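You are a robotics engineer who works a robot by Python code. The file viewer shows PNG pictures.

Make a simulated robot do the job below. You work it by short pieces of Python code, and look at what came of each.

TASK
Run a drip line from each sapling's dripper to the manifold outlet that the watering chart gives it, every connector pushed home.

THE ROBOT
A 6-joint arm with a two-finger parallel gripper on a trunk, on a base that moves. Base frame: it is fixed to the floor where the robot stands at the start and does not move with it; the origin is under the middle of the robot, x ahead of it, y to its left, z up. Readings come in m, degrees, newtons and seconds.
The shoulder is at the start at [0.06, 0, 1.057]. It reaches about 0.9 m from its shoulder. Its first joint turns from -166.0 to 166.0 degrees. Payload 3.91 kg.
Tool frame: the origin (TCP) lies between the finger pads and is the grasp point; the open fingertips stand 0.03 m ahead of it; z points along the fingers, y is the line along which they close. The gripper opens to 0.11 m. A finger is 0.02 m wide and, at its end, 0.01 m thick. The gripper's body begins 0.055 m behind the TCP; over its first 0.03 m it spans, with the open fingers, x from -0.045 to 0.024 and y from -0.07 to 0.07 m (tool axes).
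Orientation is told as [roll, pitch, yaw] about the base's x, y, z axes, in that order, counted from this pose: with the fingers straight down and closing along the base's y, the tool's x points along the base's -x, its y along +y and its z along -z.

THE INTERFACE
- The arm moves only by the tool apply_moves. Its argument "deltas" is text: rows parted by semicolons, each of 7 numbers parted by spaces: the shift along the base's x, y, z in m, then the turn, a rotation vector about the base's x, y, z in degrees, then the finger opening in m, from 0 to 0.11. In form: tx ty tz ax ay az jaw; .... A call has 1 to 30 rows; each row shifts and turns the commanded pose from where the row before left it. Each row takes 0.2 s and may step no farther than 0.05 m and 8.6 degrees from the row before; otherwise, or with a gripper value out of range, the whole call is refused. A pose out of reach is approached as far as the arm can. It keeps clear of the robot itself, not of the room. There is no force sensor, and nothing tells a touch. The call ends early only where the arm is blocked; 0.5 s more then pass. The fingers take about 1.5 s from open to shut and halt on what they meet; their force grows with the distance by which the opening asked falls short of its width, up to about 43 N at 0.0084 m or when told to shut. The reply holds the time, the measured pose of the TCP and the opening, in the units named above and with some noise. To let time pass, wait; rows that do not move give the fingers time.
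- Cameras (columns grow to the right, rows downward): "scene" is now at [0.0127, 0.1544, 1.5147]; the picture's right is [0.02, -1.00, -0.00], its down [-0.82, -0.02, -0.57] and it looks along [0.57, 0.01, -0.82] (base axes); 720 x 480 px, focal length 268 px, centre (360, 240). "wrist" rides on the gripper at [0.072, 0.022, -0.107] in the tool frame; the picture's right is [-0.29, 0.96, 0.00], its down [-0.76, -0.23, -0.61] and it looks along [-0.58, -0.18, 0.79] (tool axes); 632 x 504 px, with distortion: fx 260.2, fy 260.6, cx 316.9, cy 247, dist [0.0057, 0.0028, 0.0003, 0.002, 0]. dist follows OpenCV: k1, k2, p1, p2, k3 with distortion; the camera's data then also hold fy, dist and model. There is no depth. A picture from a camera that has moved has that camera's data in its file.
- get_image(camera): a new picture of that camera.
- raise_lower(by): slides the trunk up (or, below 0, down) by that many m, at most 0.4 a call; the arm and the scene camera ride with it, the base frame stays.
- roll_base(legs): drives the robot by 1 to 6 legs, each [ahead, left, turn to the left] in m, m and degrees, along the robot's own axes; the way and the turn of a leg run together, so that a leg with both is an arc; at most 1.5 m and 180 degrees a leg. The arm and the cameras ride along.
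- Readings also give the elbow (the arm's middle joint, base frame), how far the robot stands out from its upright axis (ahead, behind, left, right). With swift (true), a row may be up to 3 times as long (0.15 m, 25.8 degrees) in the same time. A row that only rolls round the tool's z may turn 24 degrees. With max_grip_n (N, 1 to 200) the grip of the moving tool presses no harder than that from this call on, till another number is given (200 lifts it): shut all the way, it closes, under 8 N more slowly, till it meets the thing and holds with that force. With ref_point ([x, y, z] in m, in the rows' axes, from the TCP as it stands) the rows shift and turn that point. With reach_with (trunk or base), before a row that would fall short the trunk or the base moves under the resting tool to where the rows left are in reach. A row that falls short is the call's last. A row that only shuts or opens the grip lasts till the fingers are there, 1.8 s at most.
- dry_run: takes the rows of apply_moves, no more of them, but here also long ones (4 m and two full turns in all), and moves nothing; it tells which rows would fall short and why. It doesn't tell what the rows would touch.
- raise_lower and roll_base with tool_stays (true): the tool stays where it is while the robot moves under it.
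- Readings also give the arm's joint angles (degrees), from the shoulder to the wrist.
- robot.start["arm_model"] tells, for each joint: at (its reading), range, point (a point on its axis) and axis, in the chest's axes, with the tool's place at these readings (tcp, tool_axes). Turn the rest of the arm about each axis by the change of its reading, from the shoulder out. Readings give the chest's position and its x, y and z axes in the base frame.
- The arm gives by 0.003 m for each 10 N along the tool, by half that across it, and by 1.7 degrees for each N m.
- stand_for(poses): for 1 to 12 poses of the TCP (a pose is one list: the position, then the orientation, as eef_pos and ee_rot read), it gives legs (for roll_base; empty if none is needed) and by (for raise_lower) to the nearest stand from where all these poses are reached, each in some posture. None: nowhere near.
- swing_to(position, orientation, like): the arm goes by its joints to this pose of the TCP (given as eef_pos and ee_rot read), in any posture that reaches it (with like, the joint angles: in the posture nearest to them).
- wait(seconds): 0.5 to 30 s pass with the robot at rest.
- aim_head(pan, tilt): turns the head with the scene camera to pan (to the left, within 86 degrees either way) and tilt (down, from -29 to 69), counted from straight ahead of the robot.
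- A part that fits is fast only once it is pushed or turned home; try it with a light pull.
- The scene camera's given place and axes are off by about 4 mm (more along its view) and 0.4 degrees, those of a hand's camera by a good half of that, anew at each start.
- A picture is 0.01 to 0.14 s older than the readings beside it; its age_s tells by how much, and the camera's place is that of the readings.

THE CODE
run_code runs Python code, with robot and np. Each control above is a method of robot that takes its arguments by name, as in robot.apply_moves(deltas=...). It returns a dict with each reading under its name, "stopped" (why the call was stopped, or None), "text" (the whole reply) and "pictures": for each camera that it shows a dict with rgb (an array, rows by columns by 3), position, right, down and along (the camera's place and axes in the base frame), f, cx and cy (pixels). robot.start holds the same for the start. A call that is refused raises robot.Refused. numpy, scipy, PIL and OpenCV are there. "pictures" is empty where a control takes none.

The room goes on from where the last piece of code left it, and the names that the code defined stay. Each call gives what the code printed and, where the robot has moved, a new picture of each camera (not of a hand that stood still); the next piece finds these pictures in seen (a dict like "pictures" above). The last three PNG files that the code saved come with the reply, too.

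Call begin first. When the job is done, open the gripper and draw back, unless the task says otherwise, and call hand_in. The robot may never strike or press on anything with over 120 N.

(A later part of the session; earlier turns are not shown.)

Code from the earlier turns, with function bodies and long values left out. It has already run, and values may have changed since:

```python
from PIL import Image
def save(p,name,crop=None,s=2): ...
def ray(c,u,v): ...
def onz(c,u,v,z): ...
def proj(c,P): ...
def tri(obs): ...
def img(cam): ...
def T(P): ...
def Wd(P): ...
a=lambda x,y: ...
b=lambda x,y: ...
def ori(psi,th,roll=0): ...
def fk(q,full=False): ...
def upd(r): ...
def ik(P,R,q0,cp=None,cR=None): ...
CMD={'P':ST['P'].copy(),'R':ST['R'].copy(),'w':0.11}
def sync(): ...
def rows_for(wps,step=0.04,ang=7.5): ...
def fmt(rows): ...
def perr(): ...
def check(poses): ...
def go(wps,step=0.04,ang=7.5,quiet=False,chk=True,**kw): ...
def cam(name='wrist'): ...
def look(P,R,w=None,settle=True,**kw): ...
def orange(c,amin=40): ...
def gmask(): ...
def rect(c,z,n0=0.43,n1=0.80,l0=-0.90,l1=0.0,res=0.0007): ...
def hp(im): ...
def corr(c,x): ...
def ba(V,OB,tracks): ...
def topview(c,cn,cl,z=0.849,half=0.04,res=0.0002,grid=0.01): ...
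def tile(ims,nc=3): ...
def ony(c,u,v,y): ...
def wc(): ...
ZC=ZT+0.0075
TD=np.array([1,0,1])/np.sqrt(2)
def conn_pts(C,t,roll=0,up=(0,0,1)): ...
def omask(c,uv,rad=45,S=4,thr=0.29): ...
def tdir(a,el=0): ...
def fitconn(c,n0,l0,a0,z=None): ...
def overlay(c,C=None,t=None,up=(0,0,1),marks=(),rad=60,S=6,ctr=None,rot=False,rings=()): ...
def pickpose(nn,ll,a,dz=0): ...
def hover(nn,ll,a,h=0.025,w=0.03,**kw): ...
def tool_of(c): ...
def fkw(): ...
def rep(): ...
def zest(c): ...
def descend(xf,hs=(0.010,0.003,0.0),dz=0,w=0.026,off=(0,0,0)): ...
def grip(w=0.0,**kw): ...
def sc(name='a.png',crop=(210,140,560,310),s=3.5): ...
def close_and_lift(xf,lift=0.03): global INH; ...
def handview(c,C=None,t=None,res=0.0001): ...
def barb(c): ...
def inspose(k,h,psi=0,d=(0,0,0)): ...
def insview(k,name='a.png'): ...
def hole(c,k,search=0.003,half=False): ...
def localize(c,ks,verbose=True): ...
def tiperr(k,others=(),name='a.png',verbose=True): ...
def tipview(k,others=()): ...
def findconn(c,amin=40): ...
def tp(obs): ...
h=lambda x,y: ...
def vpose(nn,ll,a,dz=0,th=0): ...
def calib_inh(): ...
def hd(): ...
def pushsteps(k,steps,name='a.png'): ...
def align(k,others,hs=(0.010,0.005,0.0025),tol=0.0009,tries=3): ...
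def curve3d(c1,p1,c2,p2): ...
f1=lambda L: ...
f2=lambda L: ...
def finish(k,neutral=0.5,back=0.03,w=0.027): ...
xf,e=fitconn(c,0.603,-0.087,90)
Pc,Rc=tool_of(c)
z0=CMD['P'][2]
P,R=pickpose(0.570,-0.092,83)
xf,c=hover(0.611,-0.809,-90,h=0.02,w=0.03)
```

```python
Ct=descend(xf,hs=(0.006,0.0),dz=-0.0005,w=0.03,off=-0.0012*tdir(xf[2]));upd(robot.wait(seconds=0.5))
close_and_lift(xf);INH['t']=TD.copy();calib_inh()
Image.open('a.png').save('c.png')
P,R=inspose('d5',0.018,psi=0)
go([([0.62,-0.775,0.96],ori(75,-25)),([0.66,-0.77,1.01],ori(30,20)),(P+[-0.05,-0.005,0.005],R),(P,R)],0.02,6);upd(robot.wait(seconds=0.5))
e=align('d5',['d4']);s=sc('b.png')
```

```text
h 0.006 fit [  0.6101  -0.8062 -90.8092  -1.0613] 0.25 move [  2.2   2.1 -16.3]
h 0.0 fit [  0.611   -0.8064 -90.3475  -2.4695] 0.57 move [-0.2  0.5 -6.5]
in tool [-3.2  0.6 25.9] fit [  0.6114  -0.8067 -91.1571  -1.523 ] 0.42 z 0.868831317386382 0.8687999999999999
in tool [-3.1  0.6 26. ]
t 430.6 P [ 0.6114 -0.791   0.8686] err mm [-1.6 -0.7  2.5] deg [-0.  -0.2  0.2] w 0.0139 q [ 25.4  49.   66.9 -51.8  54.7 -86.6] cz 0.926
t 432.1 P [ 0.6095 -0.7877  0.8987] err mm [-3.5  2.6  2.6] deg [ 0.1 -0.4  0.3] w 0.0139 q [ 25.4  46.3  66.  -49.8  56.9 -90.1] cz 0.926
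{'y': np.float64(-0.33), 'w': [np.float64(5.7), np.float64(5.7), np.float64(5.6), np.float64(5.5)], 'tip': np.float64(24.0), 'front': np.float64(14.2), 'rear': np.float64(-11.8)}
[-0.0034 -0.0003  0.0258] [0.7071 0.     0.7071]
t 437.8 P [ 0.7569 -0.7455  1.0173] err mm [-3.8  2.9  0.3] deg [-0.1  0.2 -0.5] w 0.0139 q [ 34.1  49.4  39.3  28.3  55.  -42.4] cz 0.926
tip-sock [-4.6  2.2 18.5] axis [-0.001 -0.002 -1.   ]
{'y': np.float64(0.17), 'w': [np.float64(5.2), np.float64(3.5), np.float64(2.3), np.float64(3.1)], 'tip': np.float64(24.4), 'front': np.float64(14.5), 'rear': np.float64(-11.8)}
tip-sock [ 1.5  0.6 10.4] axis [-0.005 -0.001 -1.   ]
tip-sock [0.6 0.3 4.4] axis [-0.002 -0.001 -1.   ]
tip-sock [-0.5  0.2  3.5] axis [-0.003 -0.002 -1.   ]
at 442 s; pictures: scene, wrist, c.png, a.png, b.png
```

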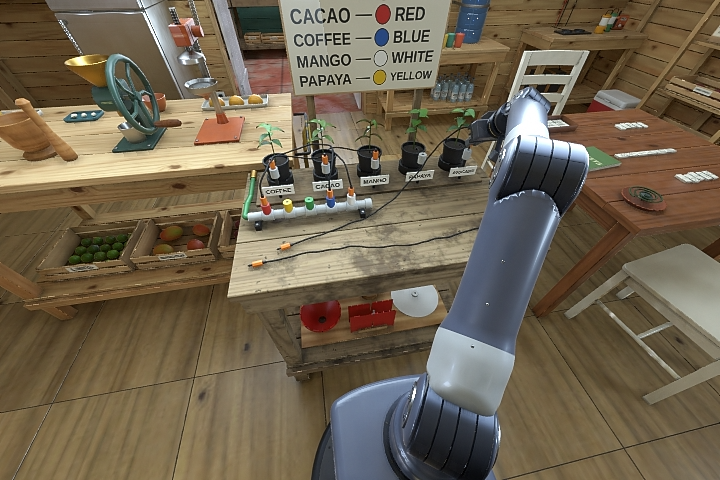

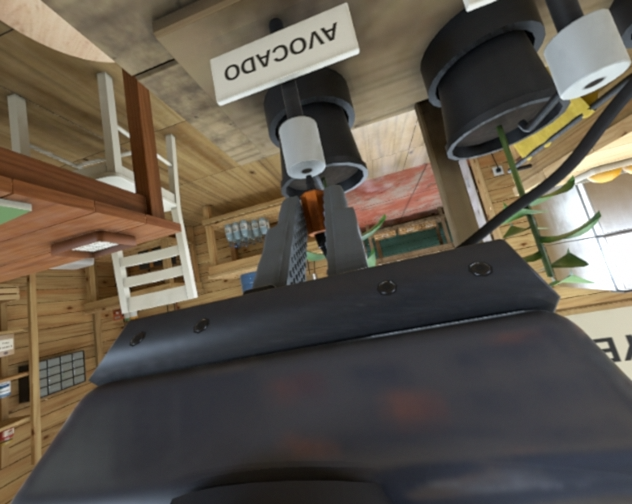

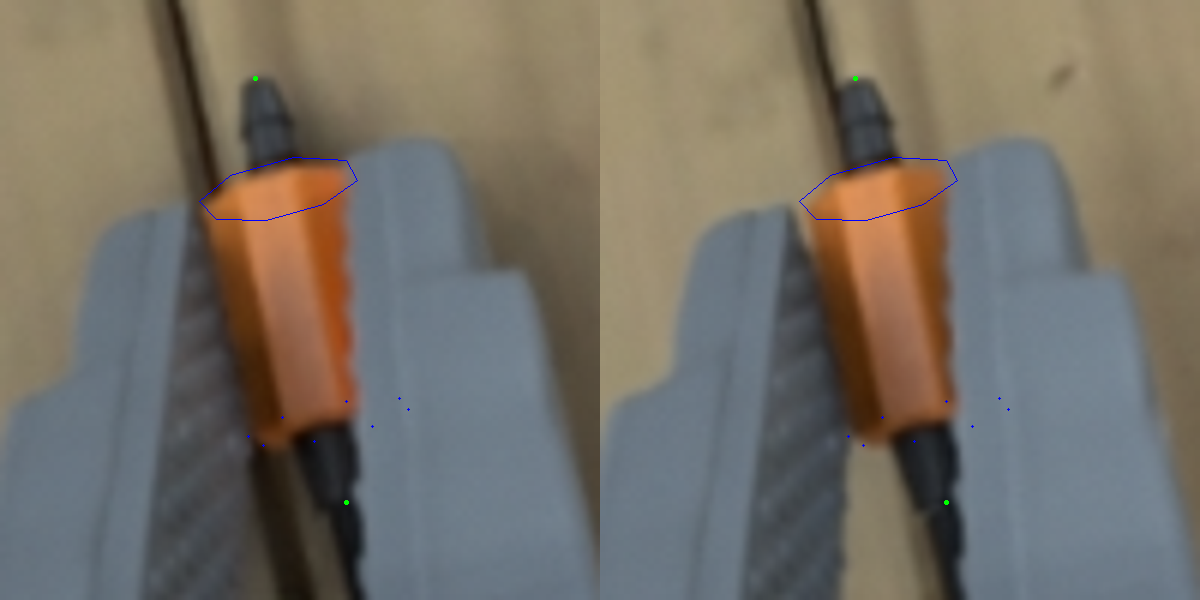

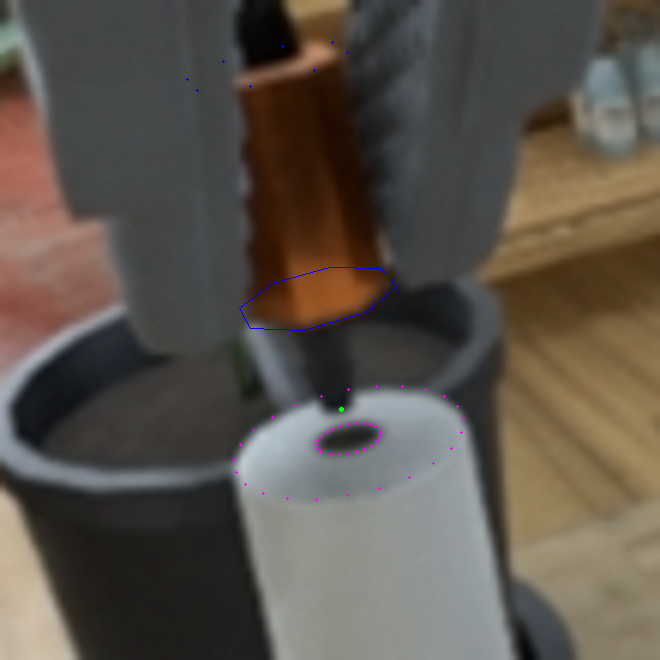

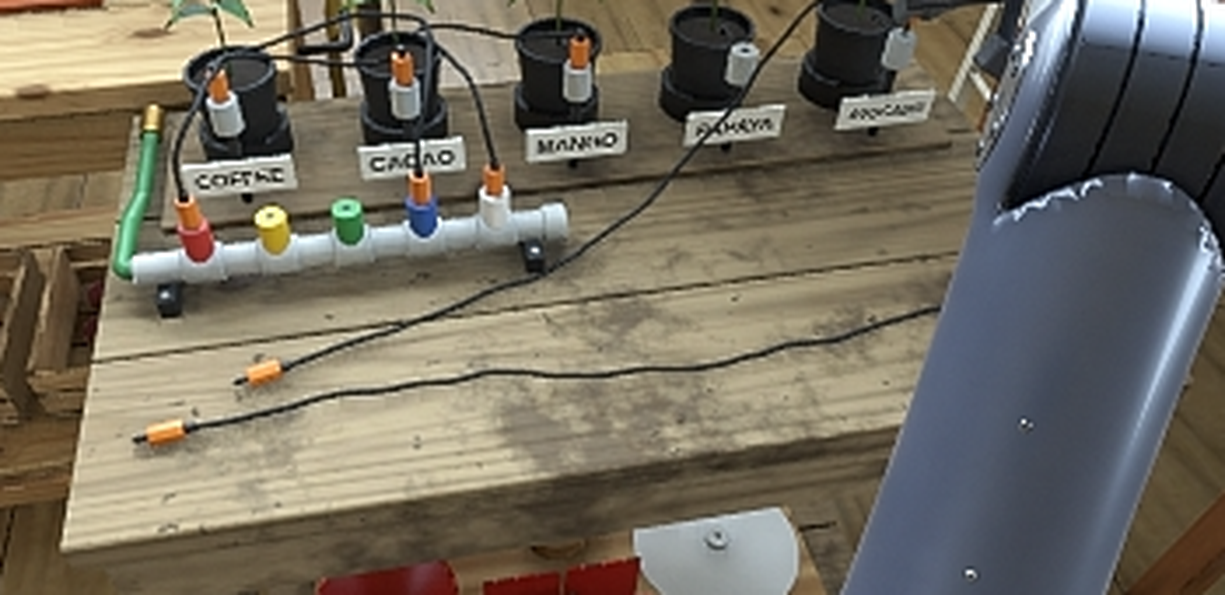

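```python
n0=perr()[0][2];print('neutral',n0)
pushsteps('d5',[(0.3,-5),(0.0,-3)])
```

```text
neutral 1.0611617846052468
tip-sock [ 1.3 -1.6 -2.9] eef [ 1.4 -1.7 -1. ] arm err [-1.3  1.1  1.9] [-0.1  0.2 -0.5]
tip-sock [ 1.7 -1.2 -3.5] eef [ 1.7 -0.9 -5. ] arm err [-1.4  1.8  0.7] [-0.1 -0.4 -0.4]
at 444 s; pictures: scene, wrist, a.png
```

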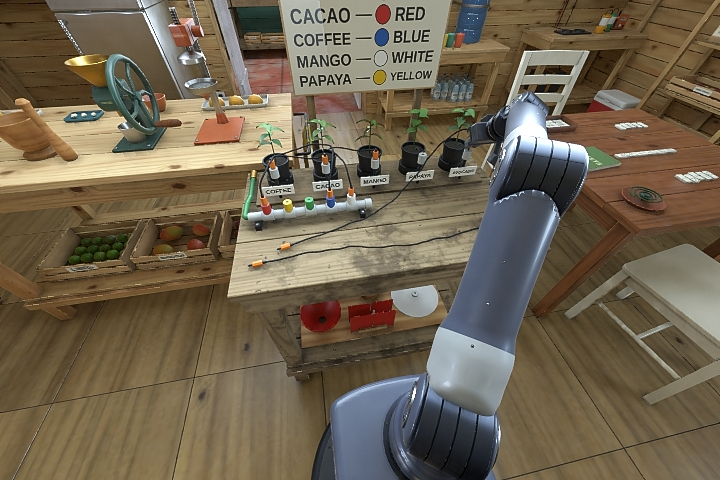

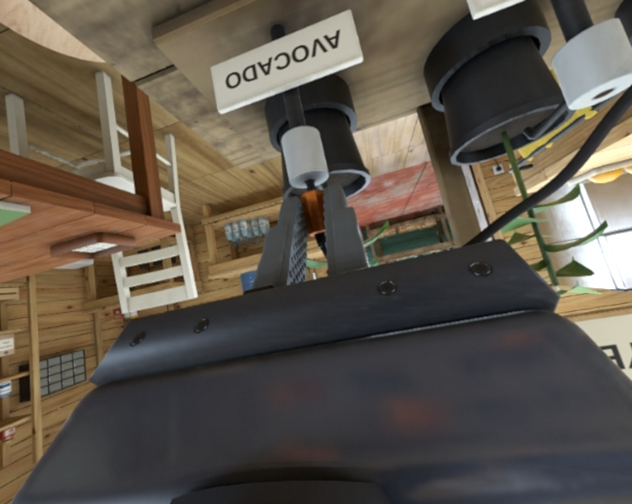

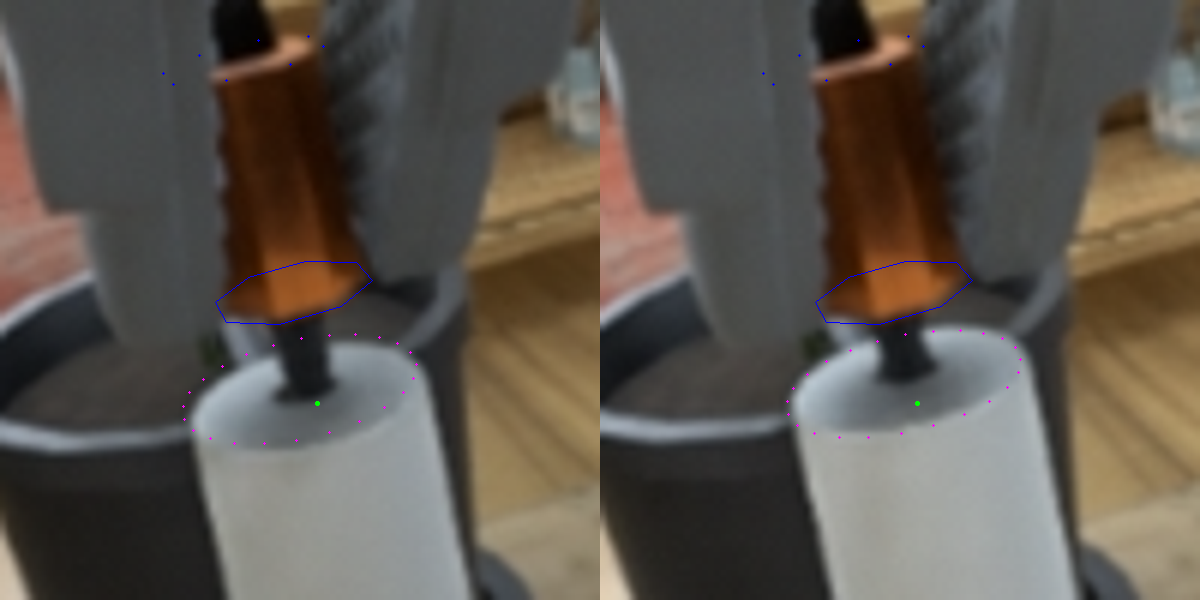

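```python
pushsteps('d5',[(0.7,-8),(0.9,-5.5),(0.6,-3)])
```

```text
tip-sock [ 2.4 -2.  -8.6] eef [ 2.2 -1.1 -7.2] arm err [-1.8  1.7  6.4] [-0.2 -0.6 -0.5]
tip-sock [  0.4  -0.8 -12.8] eef [  0.2  -1.5 -11.3] arm err [-4.5  1.3  7.9] [-0.2 -0.4 -0.5]
tip-sock [  1.3  -1.  -11.9] eef [  2.   -2.1 -13.6] arm err [-3.5  0.7  8.5] [-0.3 -0.6 -0.5]
at 448 s; pictures: scene, wrist, a.png
```

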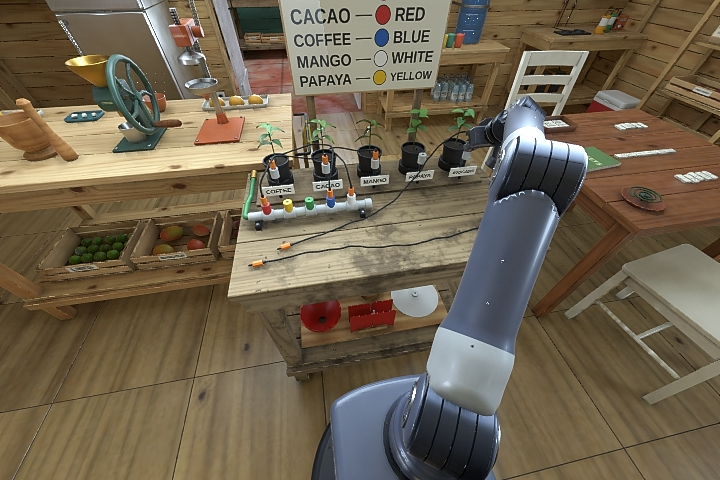

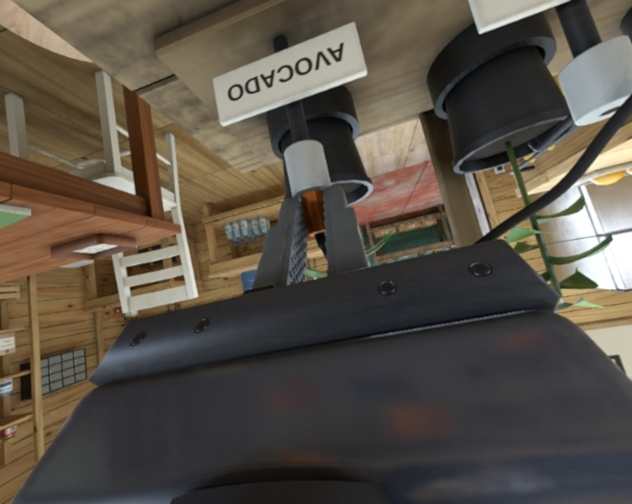

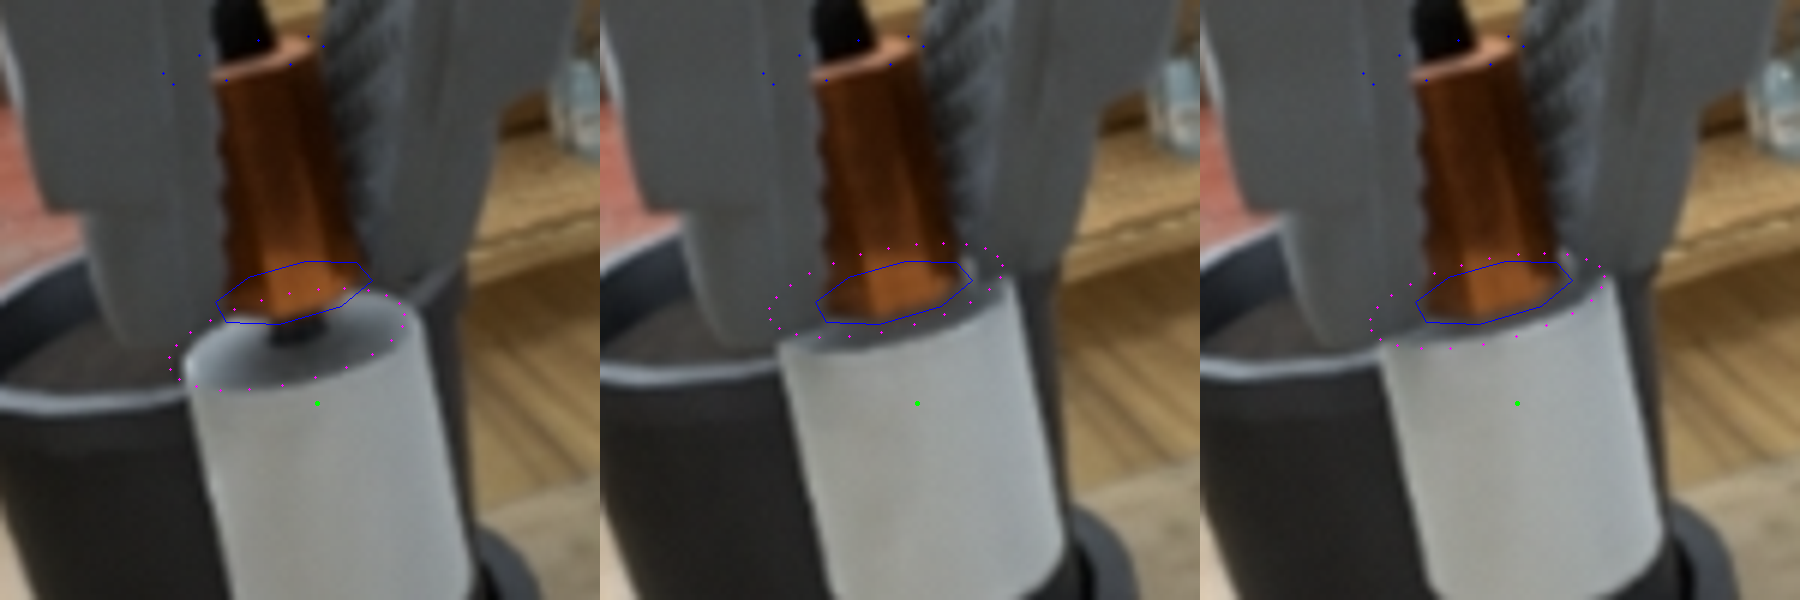

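```python
finish('d5',neutral=0.0,back=0.035,w=0.03)
go([(CMD['P']-hd()*0.06+[0,0,0.04],),([0.58,-0.68,1.10],ori(0,25))],step=0.03)
s=sc('b.png',(210,100,560,290));L=findconn(s,10)
go([([0.53,-0.40,1.09],ori(-30,0)),([0.55,-0.20,0.98],ori(-85,-45),0.04)]);upd(robot.wait(seconds=0.5))
c=wc();findconn(c)
Image.fromarray(topview(c,0.58,-0.14,z=ZC,half=0.10,res=0.0003,grid=0.02)).save('c.png')
```

```text
tip-sock [  1.3  -1.  -11.9] eef [  2.   -2.1 -13.6] arm err [-3.5  0.7  8.5] [-0.3 -0.6 -0.5]
tip-sock [  1.3  -0.7 -13.3] eef [  1.9  -2.2 -13.6] arm err [-0.8  0.7  0.1] [-0.3 -0.2 -0.7]
tip-sock [  1.3  -0.7 -13.3] eef [  1.8  -2.1 -13.6] arm err [-0.3  0.6 -1.7] [-0.1 -0.2 -0.5]
tip-sock [  2.   -2.3 -13.5] eef [  2.   -2.2 -13.7] arm err [-3.6  0.7  8.9] [-0.2 -0.7 -0.6]
tip-sock [  1.3  -1.6 -14.6] eef [  1.8  -2.1 -13.7] arm err [-1.1  0.6  1.5] [-0.1 -0.2 -0.4]
t 455.5 P [ 0.7245 -0.7503  0.9887] err mm [-4.   0.6  1. ] deg [-0.1  0.3 -0.4] w 0.0302 q [ 36.1  45.8  50.6  32.5  49.6 -49.4] cz 0.927
t 458.1 P [ 0.5753 -0.6789  1.1036] err mm [-4.7  1.1  3.6] deg [-0.1  0.3 -0.3] w 0.0302 q [ 35.7  23.7  58.1  14.2  77.8 -35.8] cz 0.927
  orange at [285. 246.] [ 0.5758 -0.1569  0.8482] 20
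  orange at [257. 263.] [ 0.5287 -0.0869  0.8482] 25
t 462.8 P [ 0.5468 -0.1994  0.9813] err mm [-3.2  0.6  1.3] deg [0.1 0.5 0.4] w 0.0401 q [-8.6 27.1 82.  47.2 74.5 78.8] cz 0.926
  orange at [519.  99.] [ 0.7237 -0.0806  0.8482] 877
  orange at [312. 159.] [ 0.5259 -0.0949  0.8482] 203
at 463 s; pictures: scene, wrist, a.png, b.png, c.png
```

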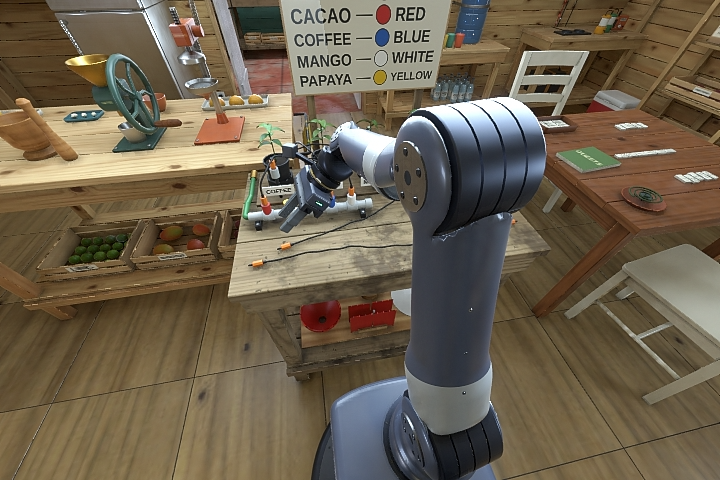

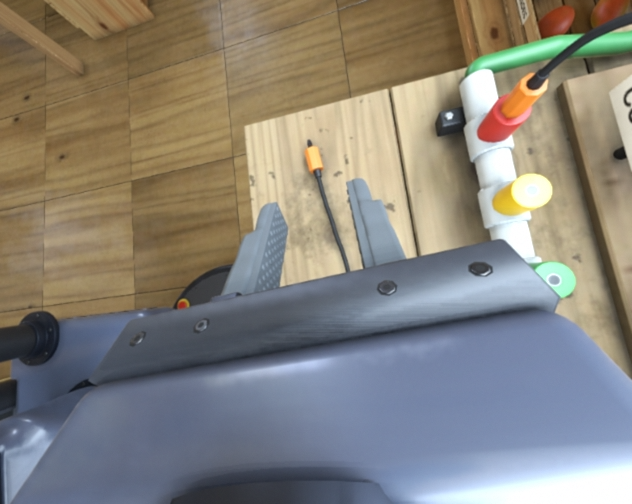

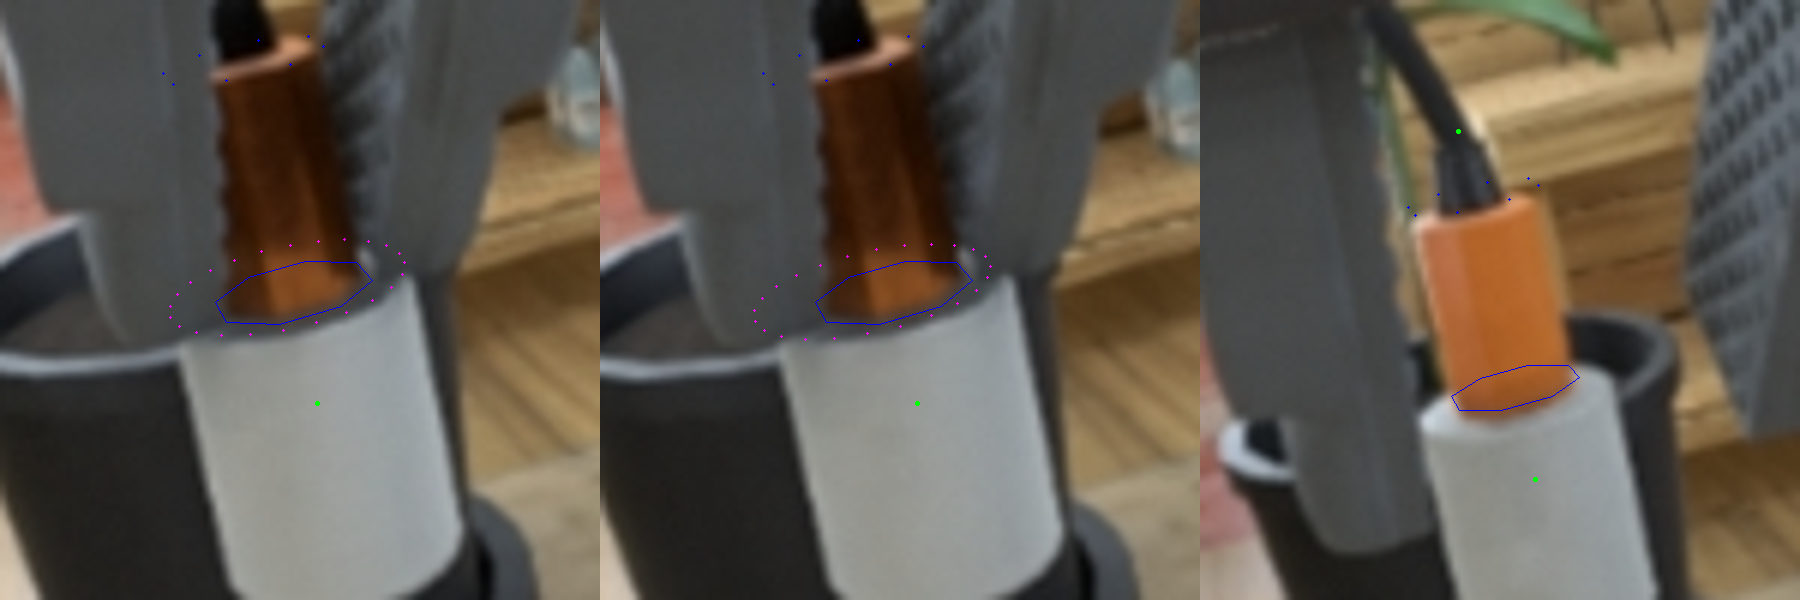

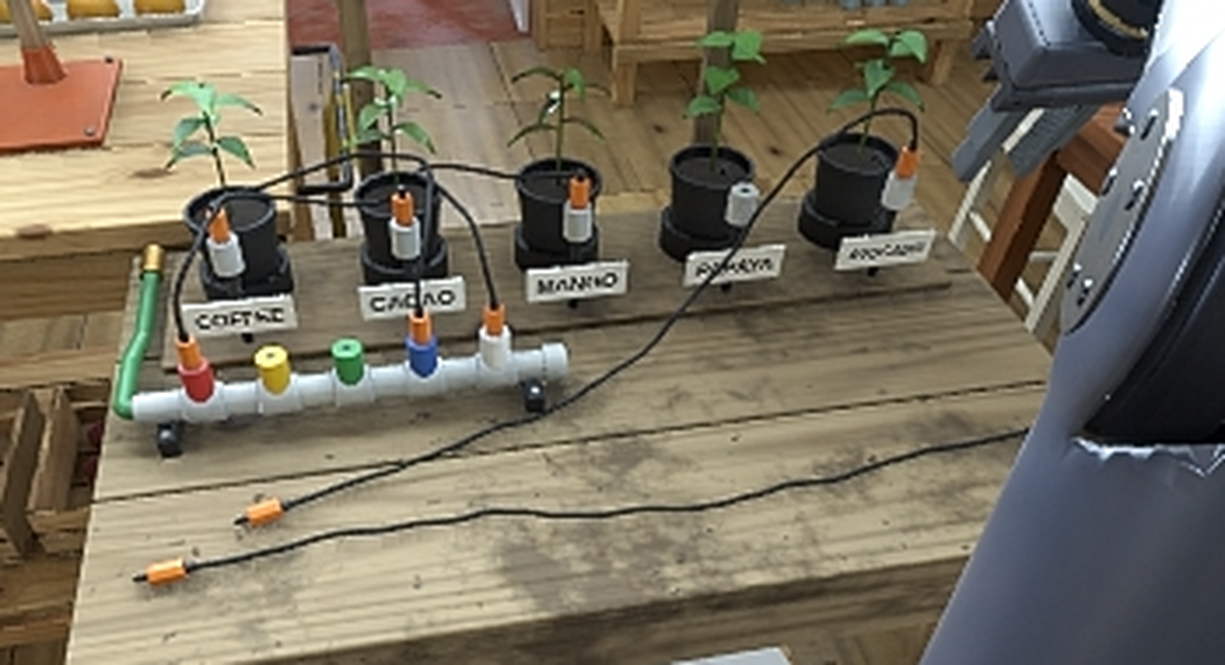

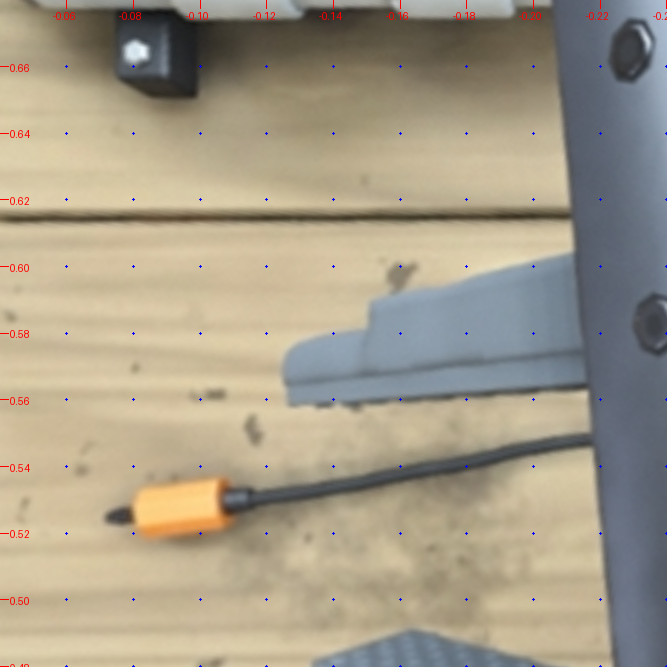

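```python
CMD['P']=CMD['P']+[-0.0025,0.0005,0.0005]
P,R=pickpose(0.574,-0.164,96)
go([(P+[0,0,0.06],R,0.034),(P+[0,0,0.022],R)],step=0.015);upd(robot.wait(seconds=0.5))
c=wc();xf,e=fitconn(c,0.574,-0.164,106);print(xf,e)
Image.fromarray(overlay(c,np.array([xf[0],xf[1],ZC]),tdir(xf[2]))).save('a.png')
```

```text
t 465.2 P [ 0.5734 -0.1794  0.8906] err mm [-2.2  0.5 -0.2] deg [-0.1  0.7  0.4] w 0.0341 q [-10.6  38.5  81.4  50.2  66.8  71. ] cz 0.926
[  0.5747  -0.1647 104.5178  -1.1962] 0.40422127921016276
at 466 s; pictures: scene, wrist, a.png
```

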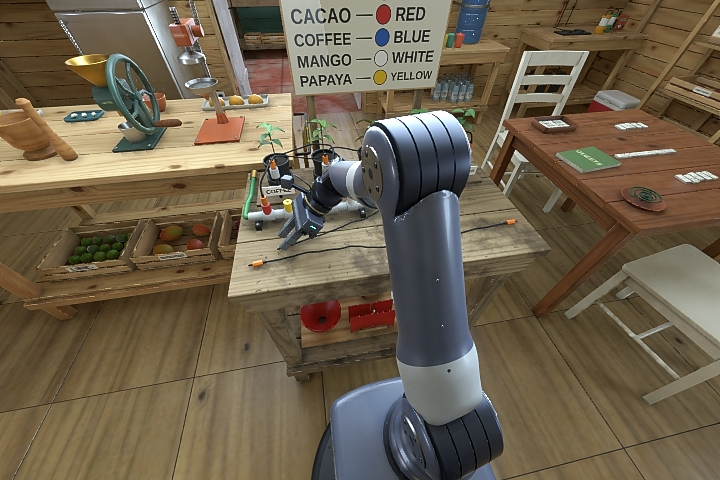

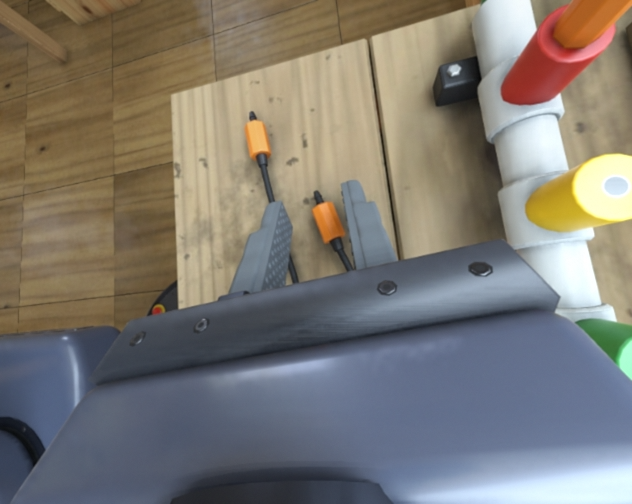

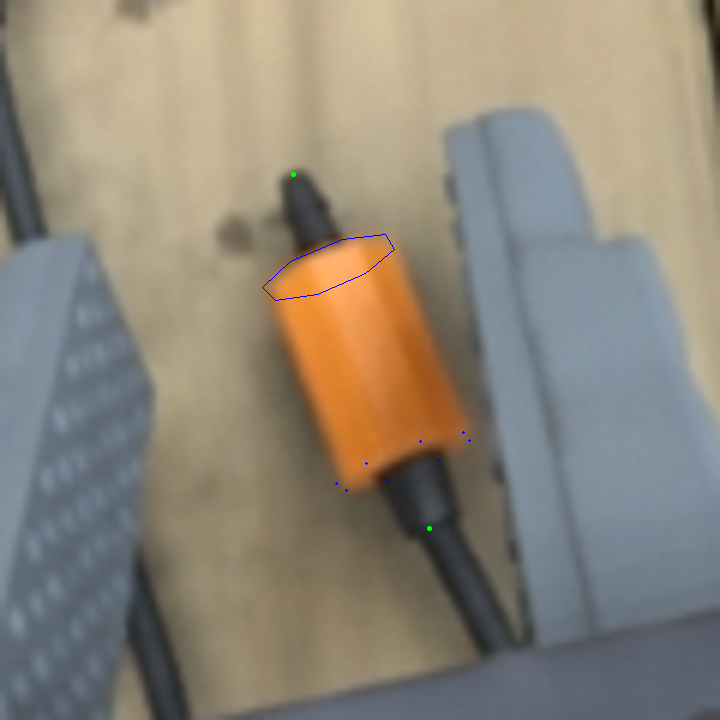

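```python
xf[2]=98
Ct=descend(xf,hs=(0.006,0.0),dz=-0.0003,w=0.03,off=-0.0012*tdir(xf[2]));upd(robot.wait(seconds=0.5))
close_and_lift(xf,lift=0.02);INH['t']=TD.copy();calib_inh()
Image.open('a.png').save('c.png')
P,R=inspose('grn',0.02,psi=-25)
go([([0.58,-0.22,0.94],ori(-80,-35)),([0.595,-0.235,0.98],ori(-50,15)),(P+[-0.03,0.005,0.005],R),(P,R)],0.02,6);upd(robot.wait(seconds=0.5))
e=align('grn',['yel']);s=sc('b.png',(210,100,560,290))
```

```text
h 0.006 fit [  0.5747  -0.1646 104.44    -1.2788] 0.39 move [  2.9  -2.6 -16.8]
h 0.0 fit [  0.574   -0.1649 104.7673  -1.6861] 0.53 move [ 0.   0.4 -4.8]
in tool [-3.2 -1.3 26.5] fit [  0.5749  -0.1639 104.957   -1.8982] 0.44 z 0.8691632002451541 0.8692999999999999
in tool [-2.9 -2.  26.8]
t 468.5 P [ 0.5781 -0.1815  0.8685] err mm [-0.6  0.5 -0.8] deg [ 0.   0.4 -0. ] w 0.014 q [-10.2  41.5  80.8  50.5  66.5  67.6] cz 0.926
t 469.9 P [ 0.577  -0.1818  0.8894] err mm [-1.7  0.2  0.1] deg [ 0.   0.4 -0. ] w 0.014 q [-10.2  39.5  80.   49.7  68.3  69.9] cz 0.926
{'y': np.float64(0.2), 'w': [np.float64(5.1), np.float64(5.0), np.float64(4.8), np.float64(4.4)], 'tip': np.float64(24.3), 'front': np.float64(14.5), 'rear': np.float64(-11.5)}
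[-0.0029  0.0002  0.0268] [0.7071 0.     0.7071]
t 474.8 P [ 0.6629 -0.2306  0.9723] err mm [-0.9  1.1  0.4] deg [-0.   0.2 -0.6] w 0.014 q [-30.4  32.2  75.6 -46.6  53.8  78.5] cz 0.926
tip-sock [-1.6  0.2 21.3] axis [-0.003 -0.002 -1.   ]
{'y': np.float64(0.07), 'w': [np.float64(5.0), np.float64(4.5), np.float64(5.0), np.float64(5.3)], 'tip': np.float64(26.7), 'front': np.float64(14.4), 'rear': np.float64(-11.8)}
tip-sock [-0.6 -0.1 10.3] axis [-0.002 -0.002 -1.   ]
tip-sock [-0.1  0.1  4. ] axis [-0.004 -0.002 -1.   ]
tip-sock [0.2 0.  3.5] axis [-0.002 -0.003 -1.   ]
at 479 s; pictures: scene, wrist, c.png, a.png, b.png
```

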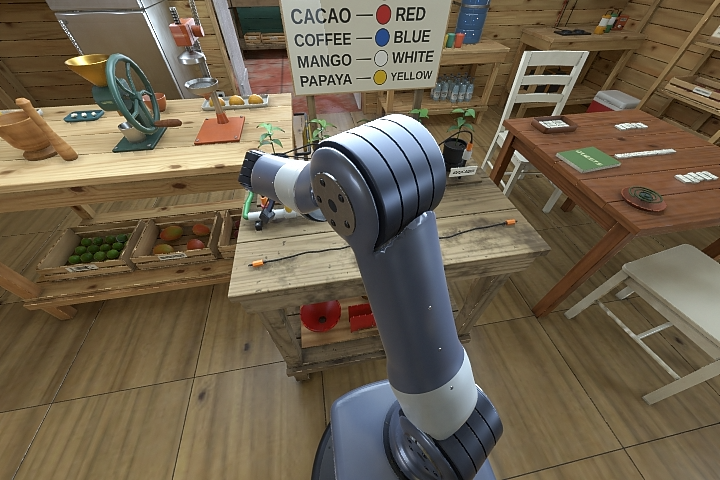

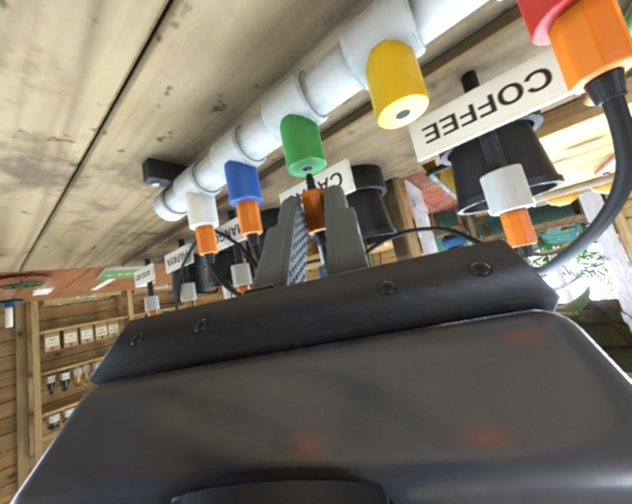

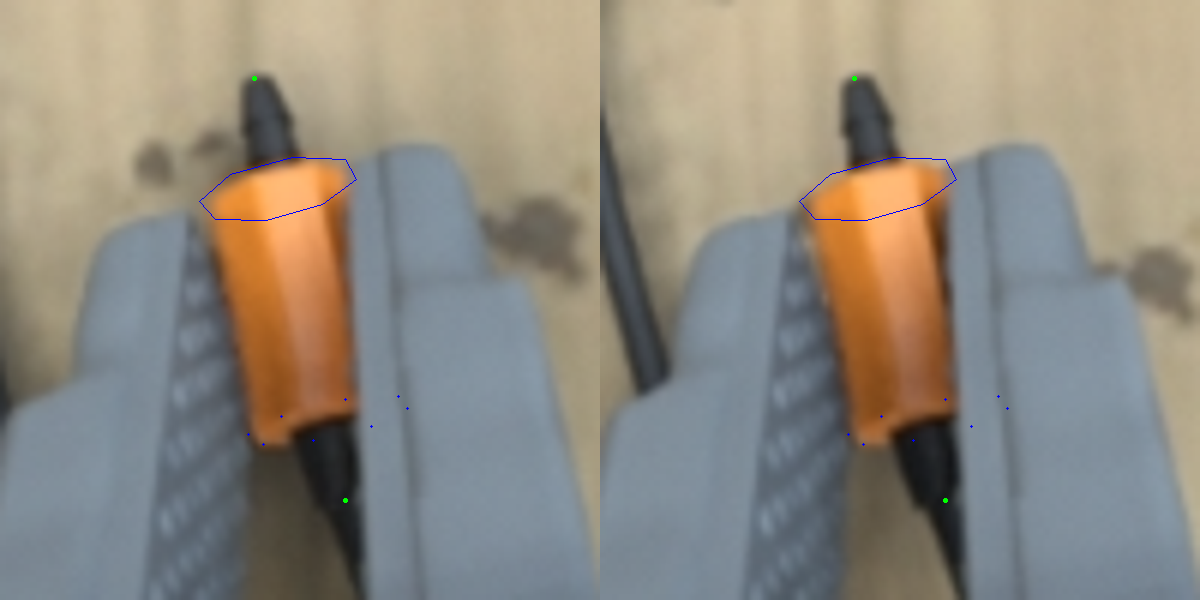

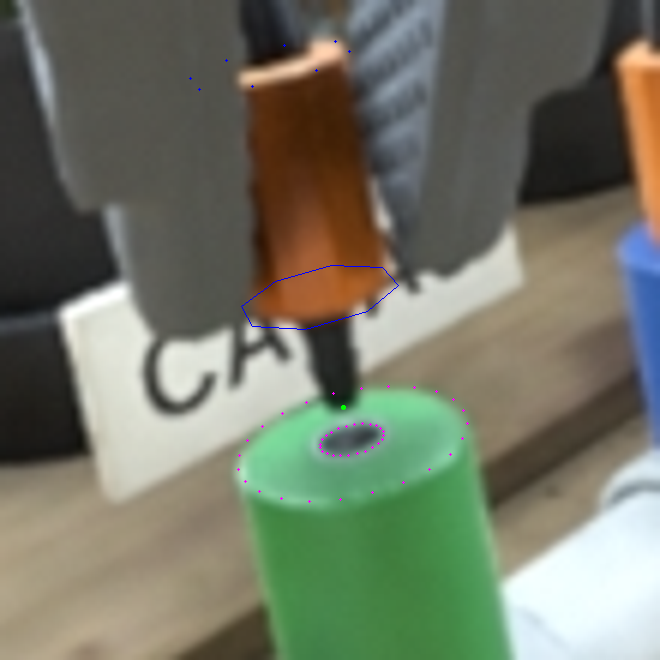

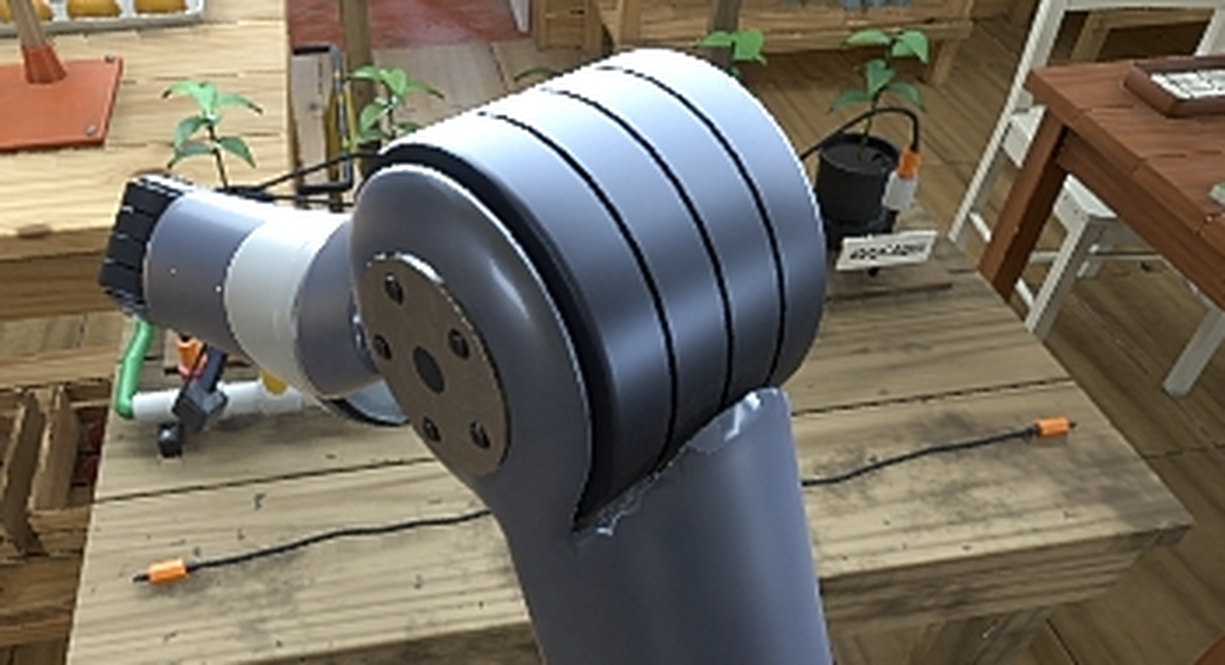

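```python
n0=perr()[0][2];print('neutral',n0)
pushsteps('grn',[(0.0,-5),(0.0,-3)])
```

```text
neutral 1.3497354931584216
tip-sock [-0.3  0.  -2.2] eef [ 0.3  1.  -2.7] arm err [-1.2  1.3  0.5] [-0.1  0.2 -0.6]
tip-sock [ 0.6 -0.2 -3.2] eef [ 0.2  1.6 -2.7] arm err [-1.3  2.2  3.4] [-0.3  0.2 -0.7]
at 481 s; pictures: scene, wrist, a.png
```

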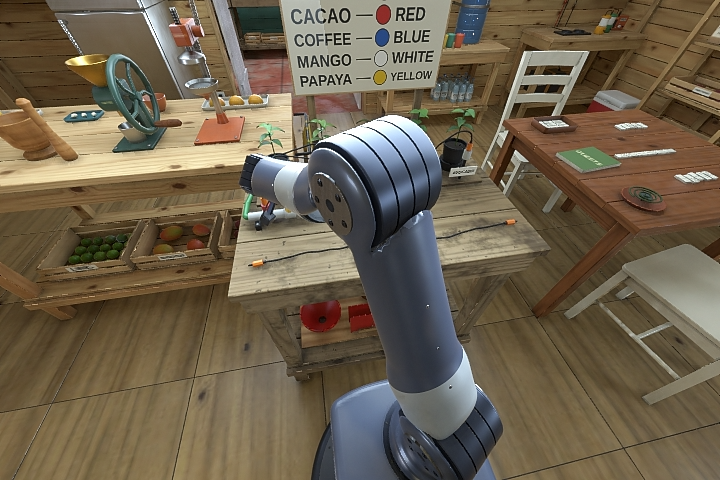

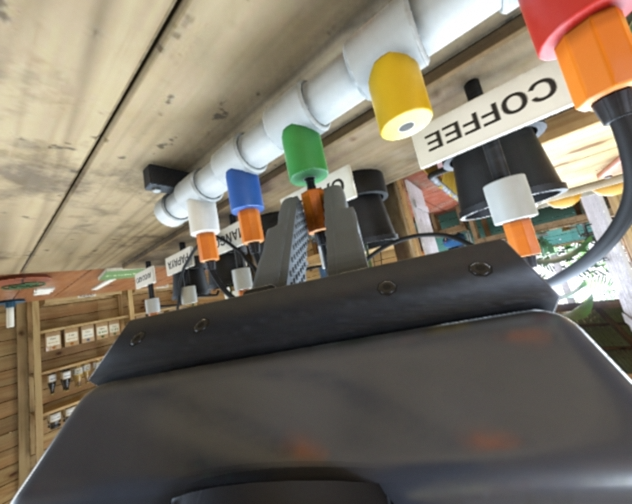

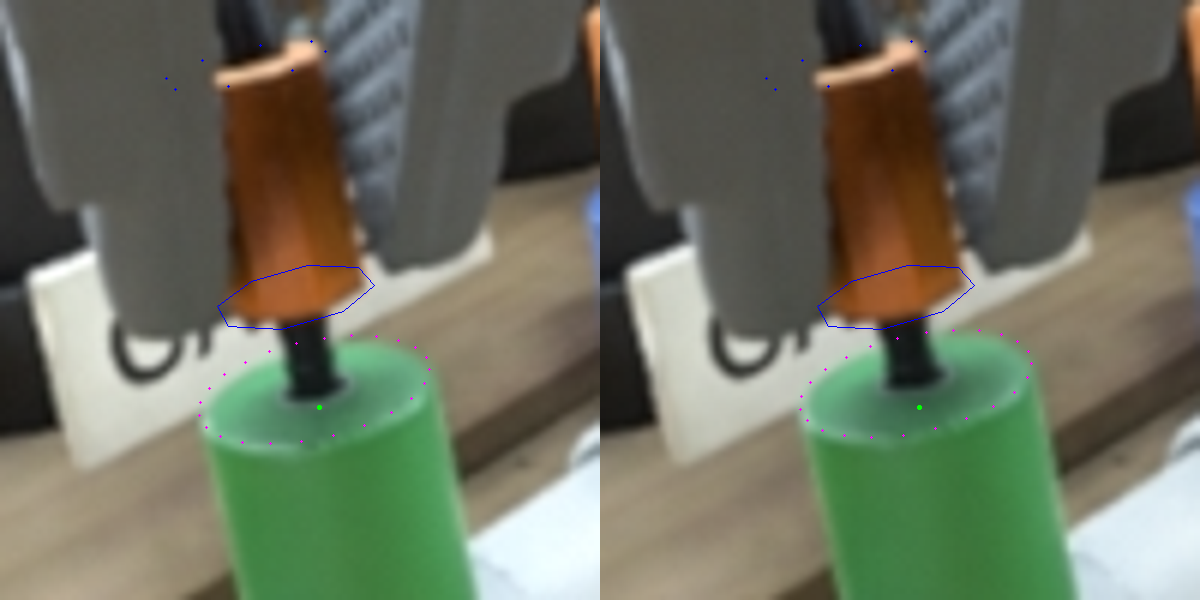

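```python
pushsteps('grn',[(0.9,-8),(0.9,-5.5),(0.6,-3)])
```

```text
tip-sock [ 0.4  1.6 -8.7] eef [ 0.1  0.8 -7.3] arm err [-2.6  1.8  6.6] [-0.3 -0.4 -0.7]
tip-sock [ -1.   -0.4 -13.8] eef [  0.4   1.1 -13.4] arm err [-2.9  2.4  6.2] [-0.3 -0.1 -0.7]
tip-sock [  0.6   0.9 -13.7] eef [  0.5   1.1 -13.4] arm err [-3.7  2.7  9. ] [-0.4 -0.6 -0.7]
at 486 s; pictures: scene, wrist, a.png
```

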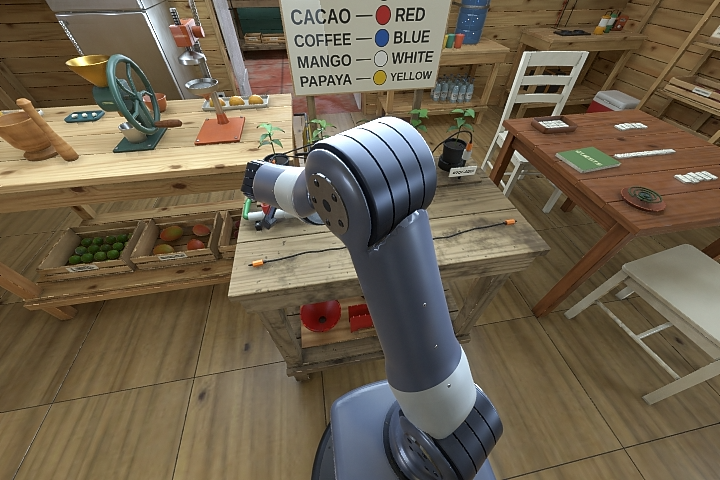

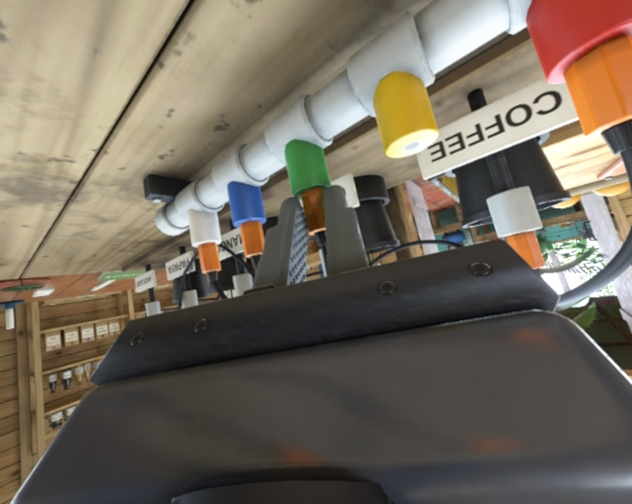

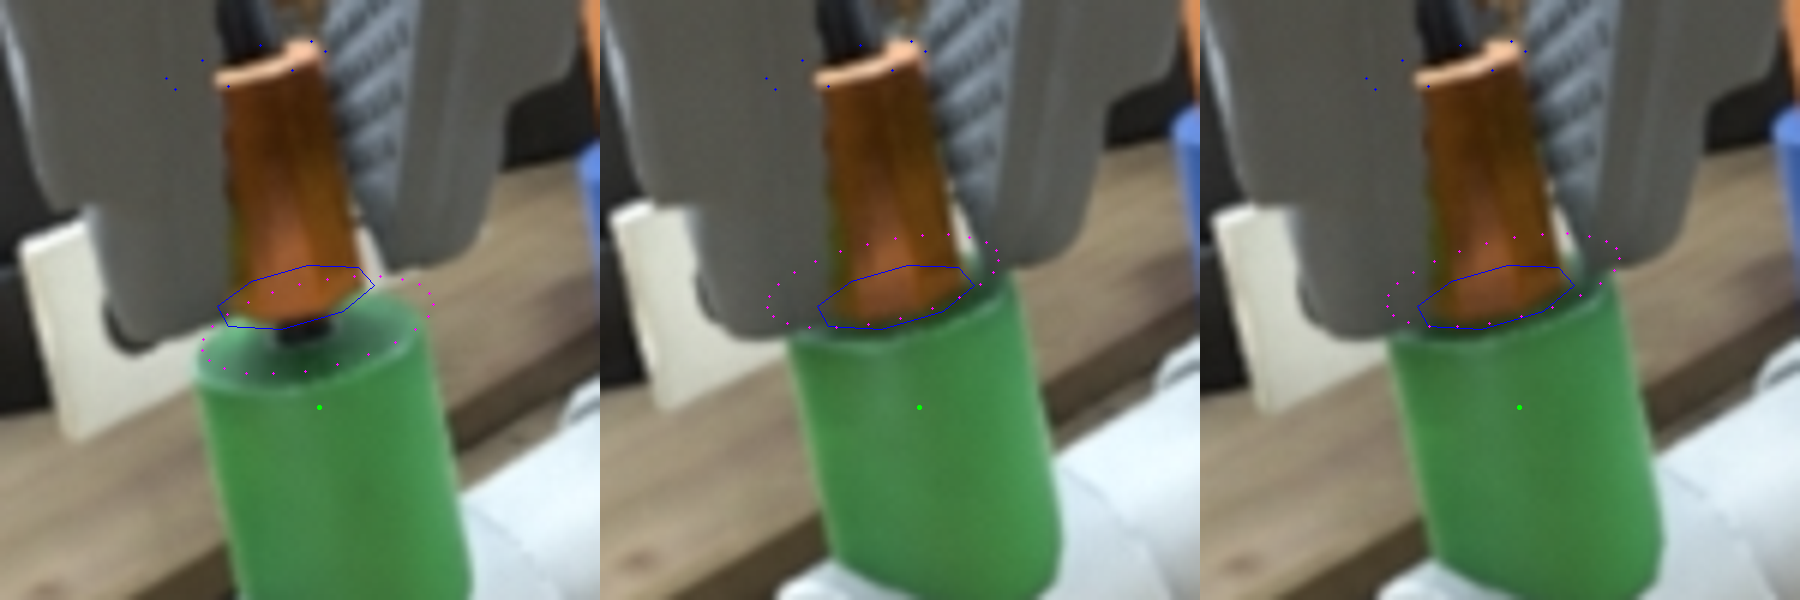

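```python
finish('grn',neutral=0.0,back=0.035,w=0.03)
go([(CMD['P']-hd()*0.04+[0,0,0.03],),([0.55,-0.22,1.08],ori(-20,25),0.09)],step=0.025);upd(robot.wait(seconds=0.5))
c=wc();save(np.rot90(c['rgb'][:330],2).copy(),'b.png',None,2.2)
go([([0.52,-0.50,1.10],ori(0,25)),([0.50,-0.75,1.10],ori(10,25),0.03)])
s=sc('c.png',(210,100,560,290))
```

```text
tip-sock [  0.6   0.9 -13.7] eef [  0.5   1.1 -13.4] arm err [-3.7  2.7  9. ] [-0.4 -0.6 -0.7]
tip-sock [  0.8   0.4 -12.5] eef [  0.2   1.1 -13.4] arm err [-1.   1.4  0.3] [-0.1  0.2 -0.7]
tip-sock [  1.1  -0.3 -11.9] eef [  0.3   1.1 -13.3] arm err [-0.5  1.1 -1.4] [-0.1  0.2 -0.6]
tip-sock [  0.7   0.4 -13.6] eef [  0.4   1.2 -13.4] arm err [-3.8  2.7  9.5] [-0.4 -0.6 -0.5]
tip-sock [ -0.3   1.4 -13.2] eef [  0.4   1.1 -13.3] arm err [-1.2  1.7  1.8] [-0.3  0.2 -0.7]
t 492.8 P [ 0.6324 -0.2165  0.9418] err mm [-1.4  0.5  1. ] deg [-0.3  0.1 -0.2] w 0.0302 q [-33.9  31.9  82.2 -50.7  52.   86.8] cz 0.927
t 495.9 P [ 0.5515 -0.217   1.0791] err mm [ 1.5  3.  -0.9] deg [-0.3  0.1 -0.4] w 0.0902 q [-32.5  17.5  70.3 -20.3  77.4  54.8] cz 0.927
t 500.5 P [ 0.4999 -0.7487  1.101 ] err mm [-0.1  1.3  1. ] deg [-0.2  0.2 -0.3] w 0.0306 q [ 50.   24.2  57.9  21.3  84.9 -59.1] cz 0.927
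at 501 s; pictures: scene, wrist, a.png, b.png, c.png
```

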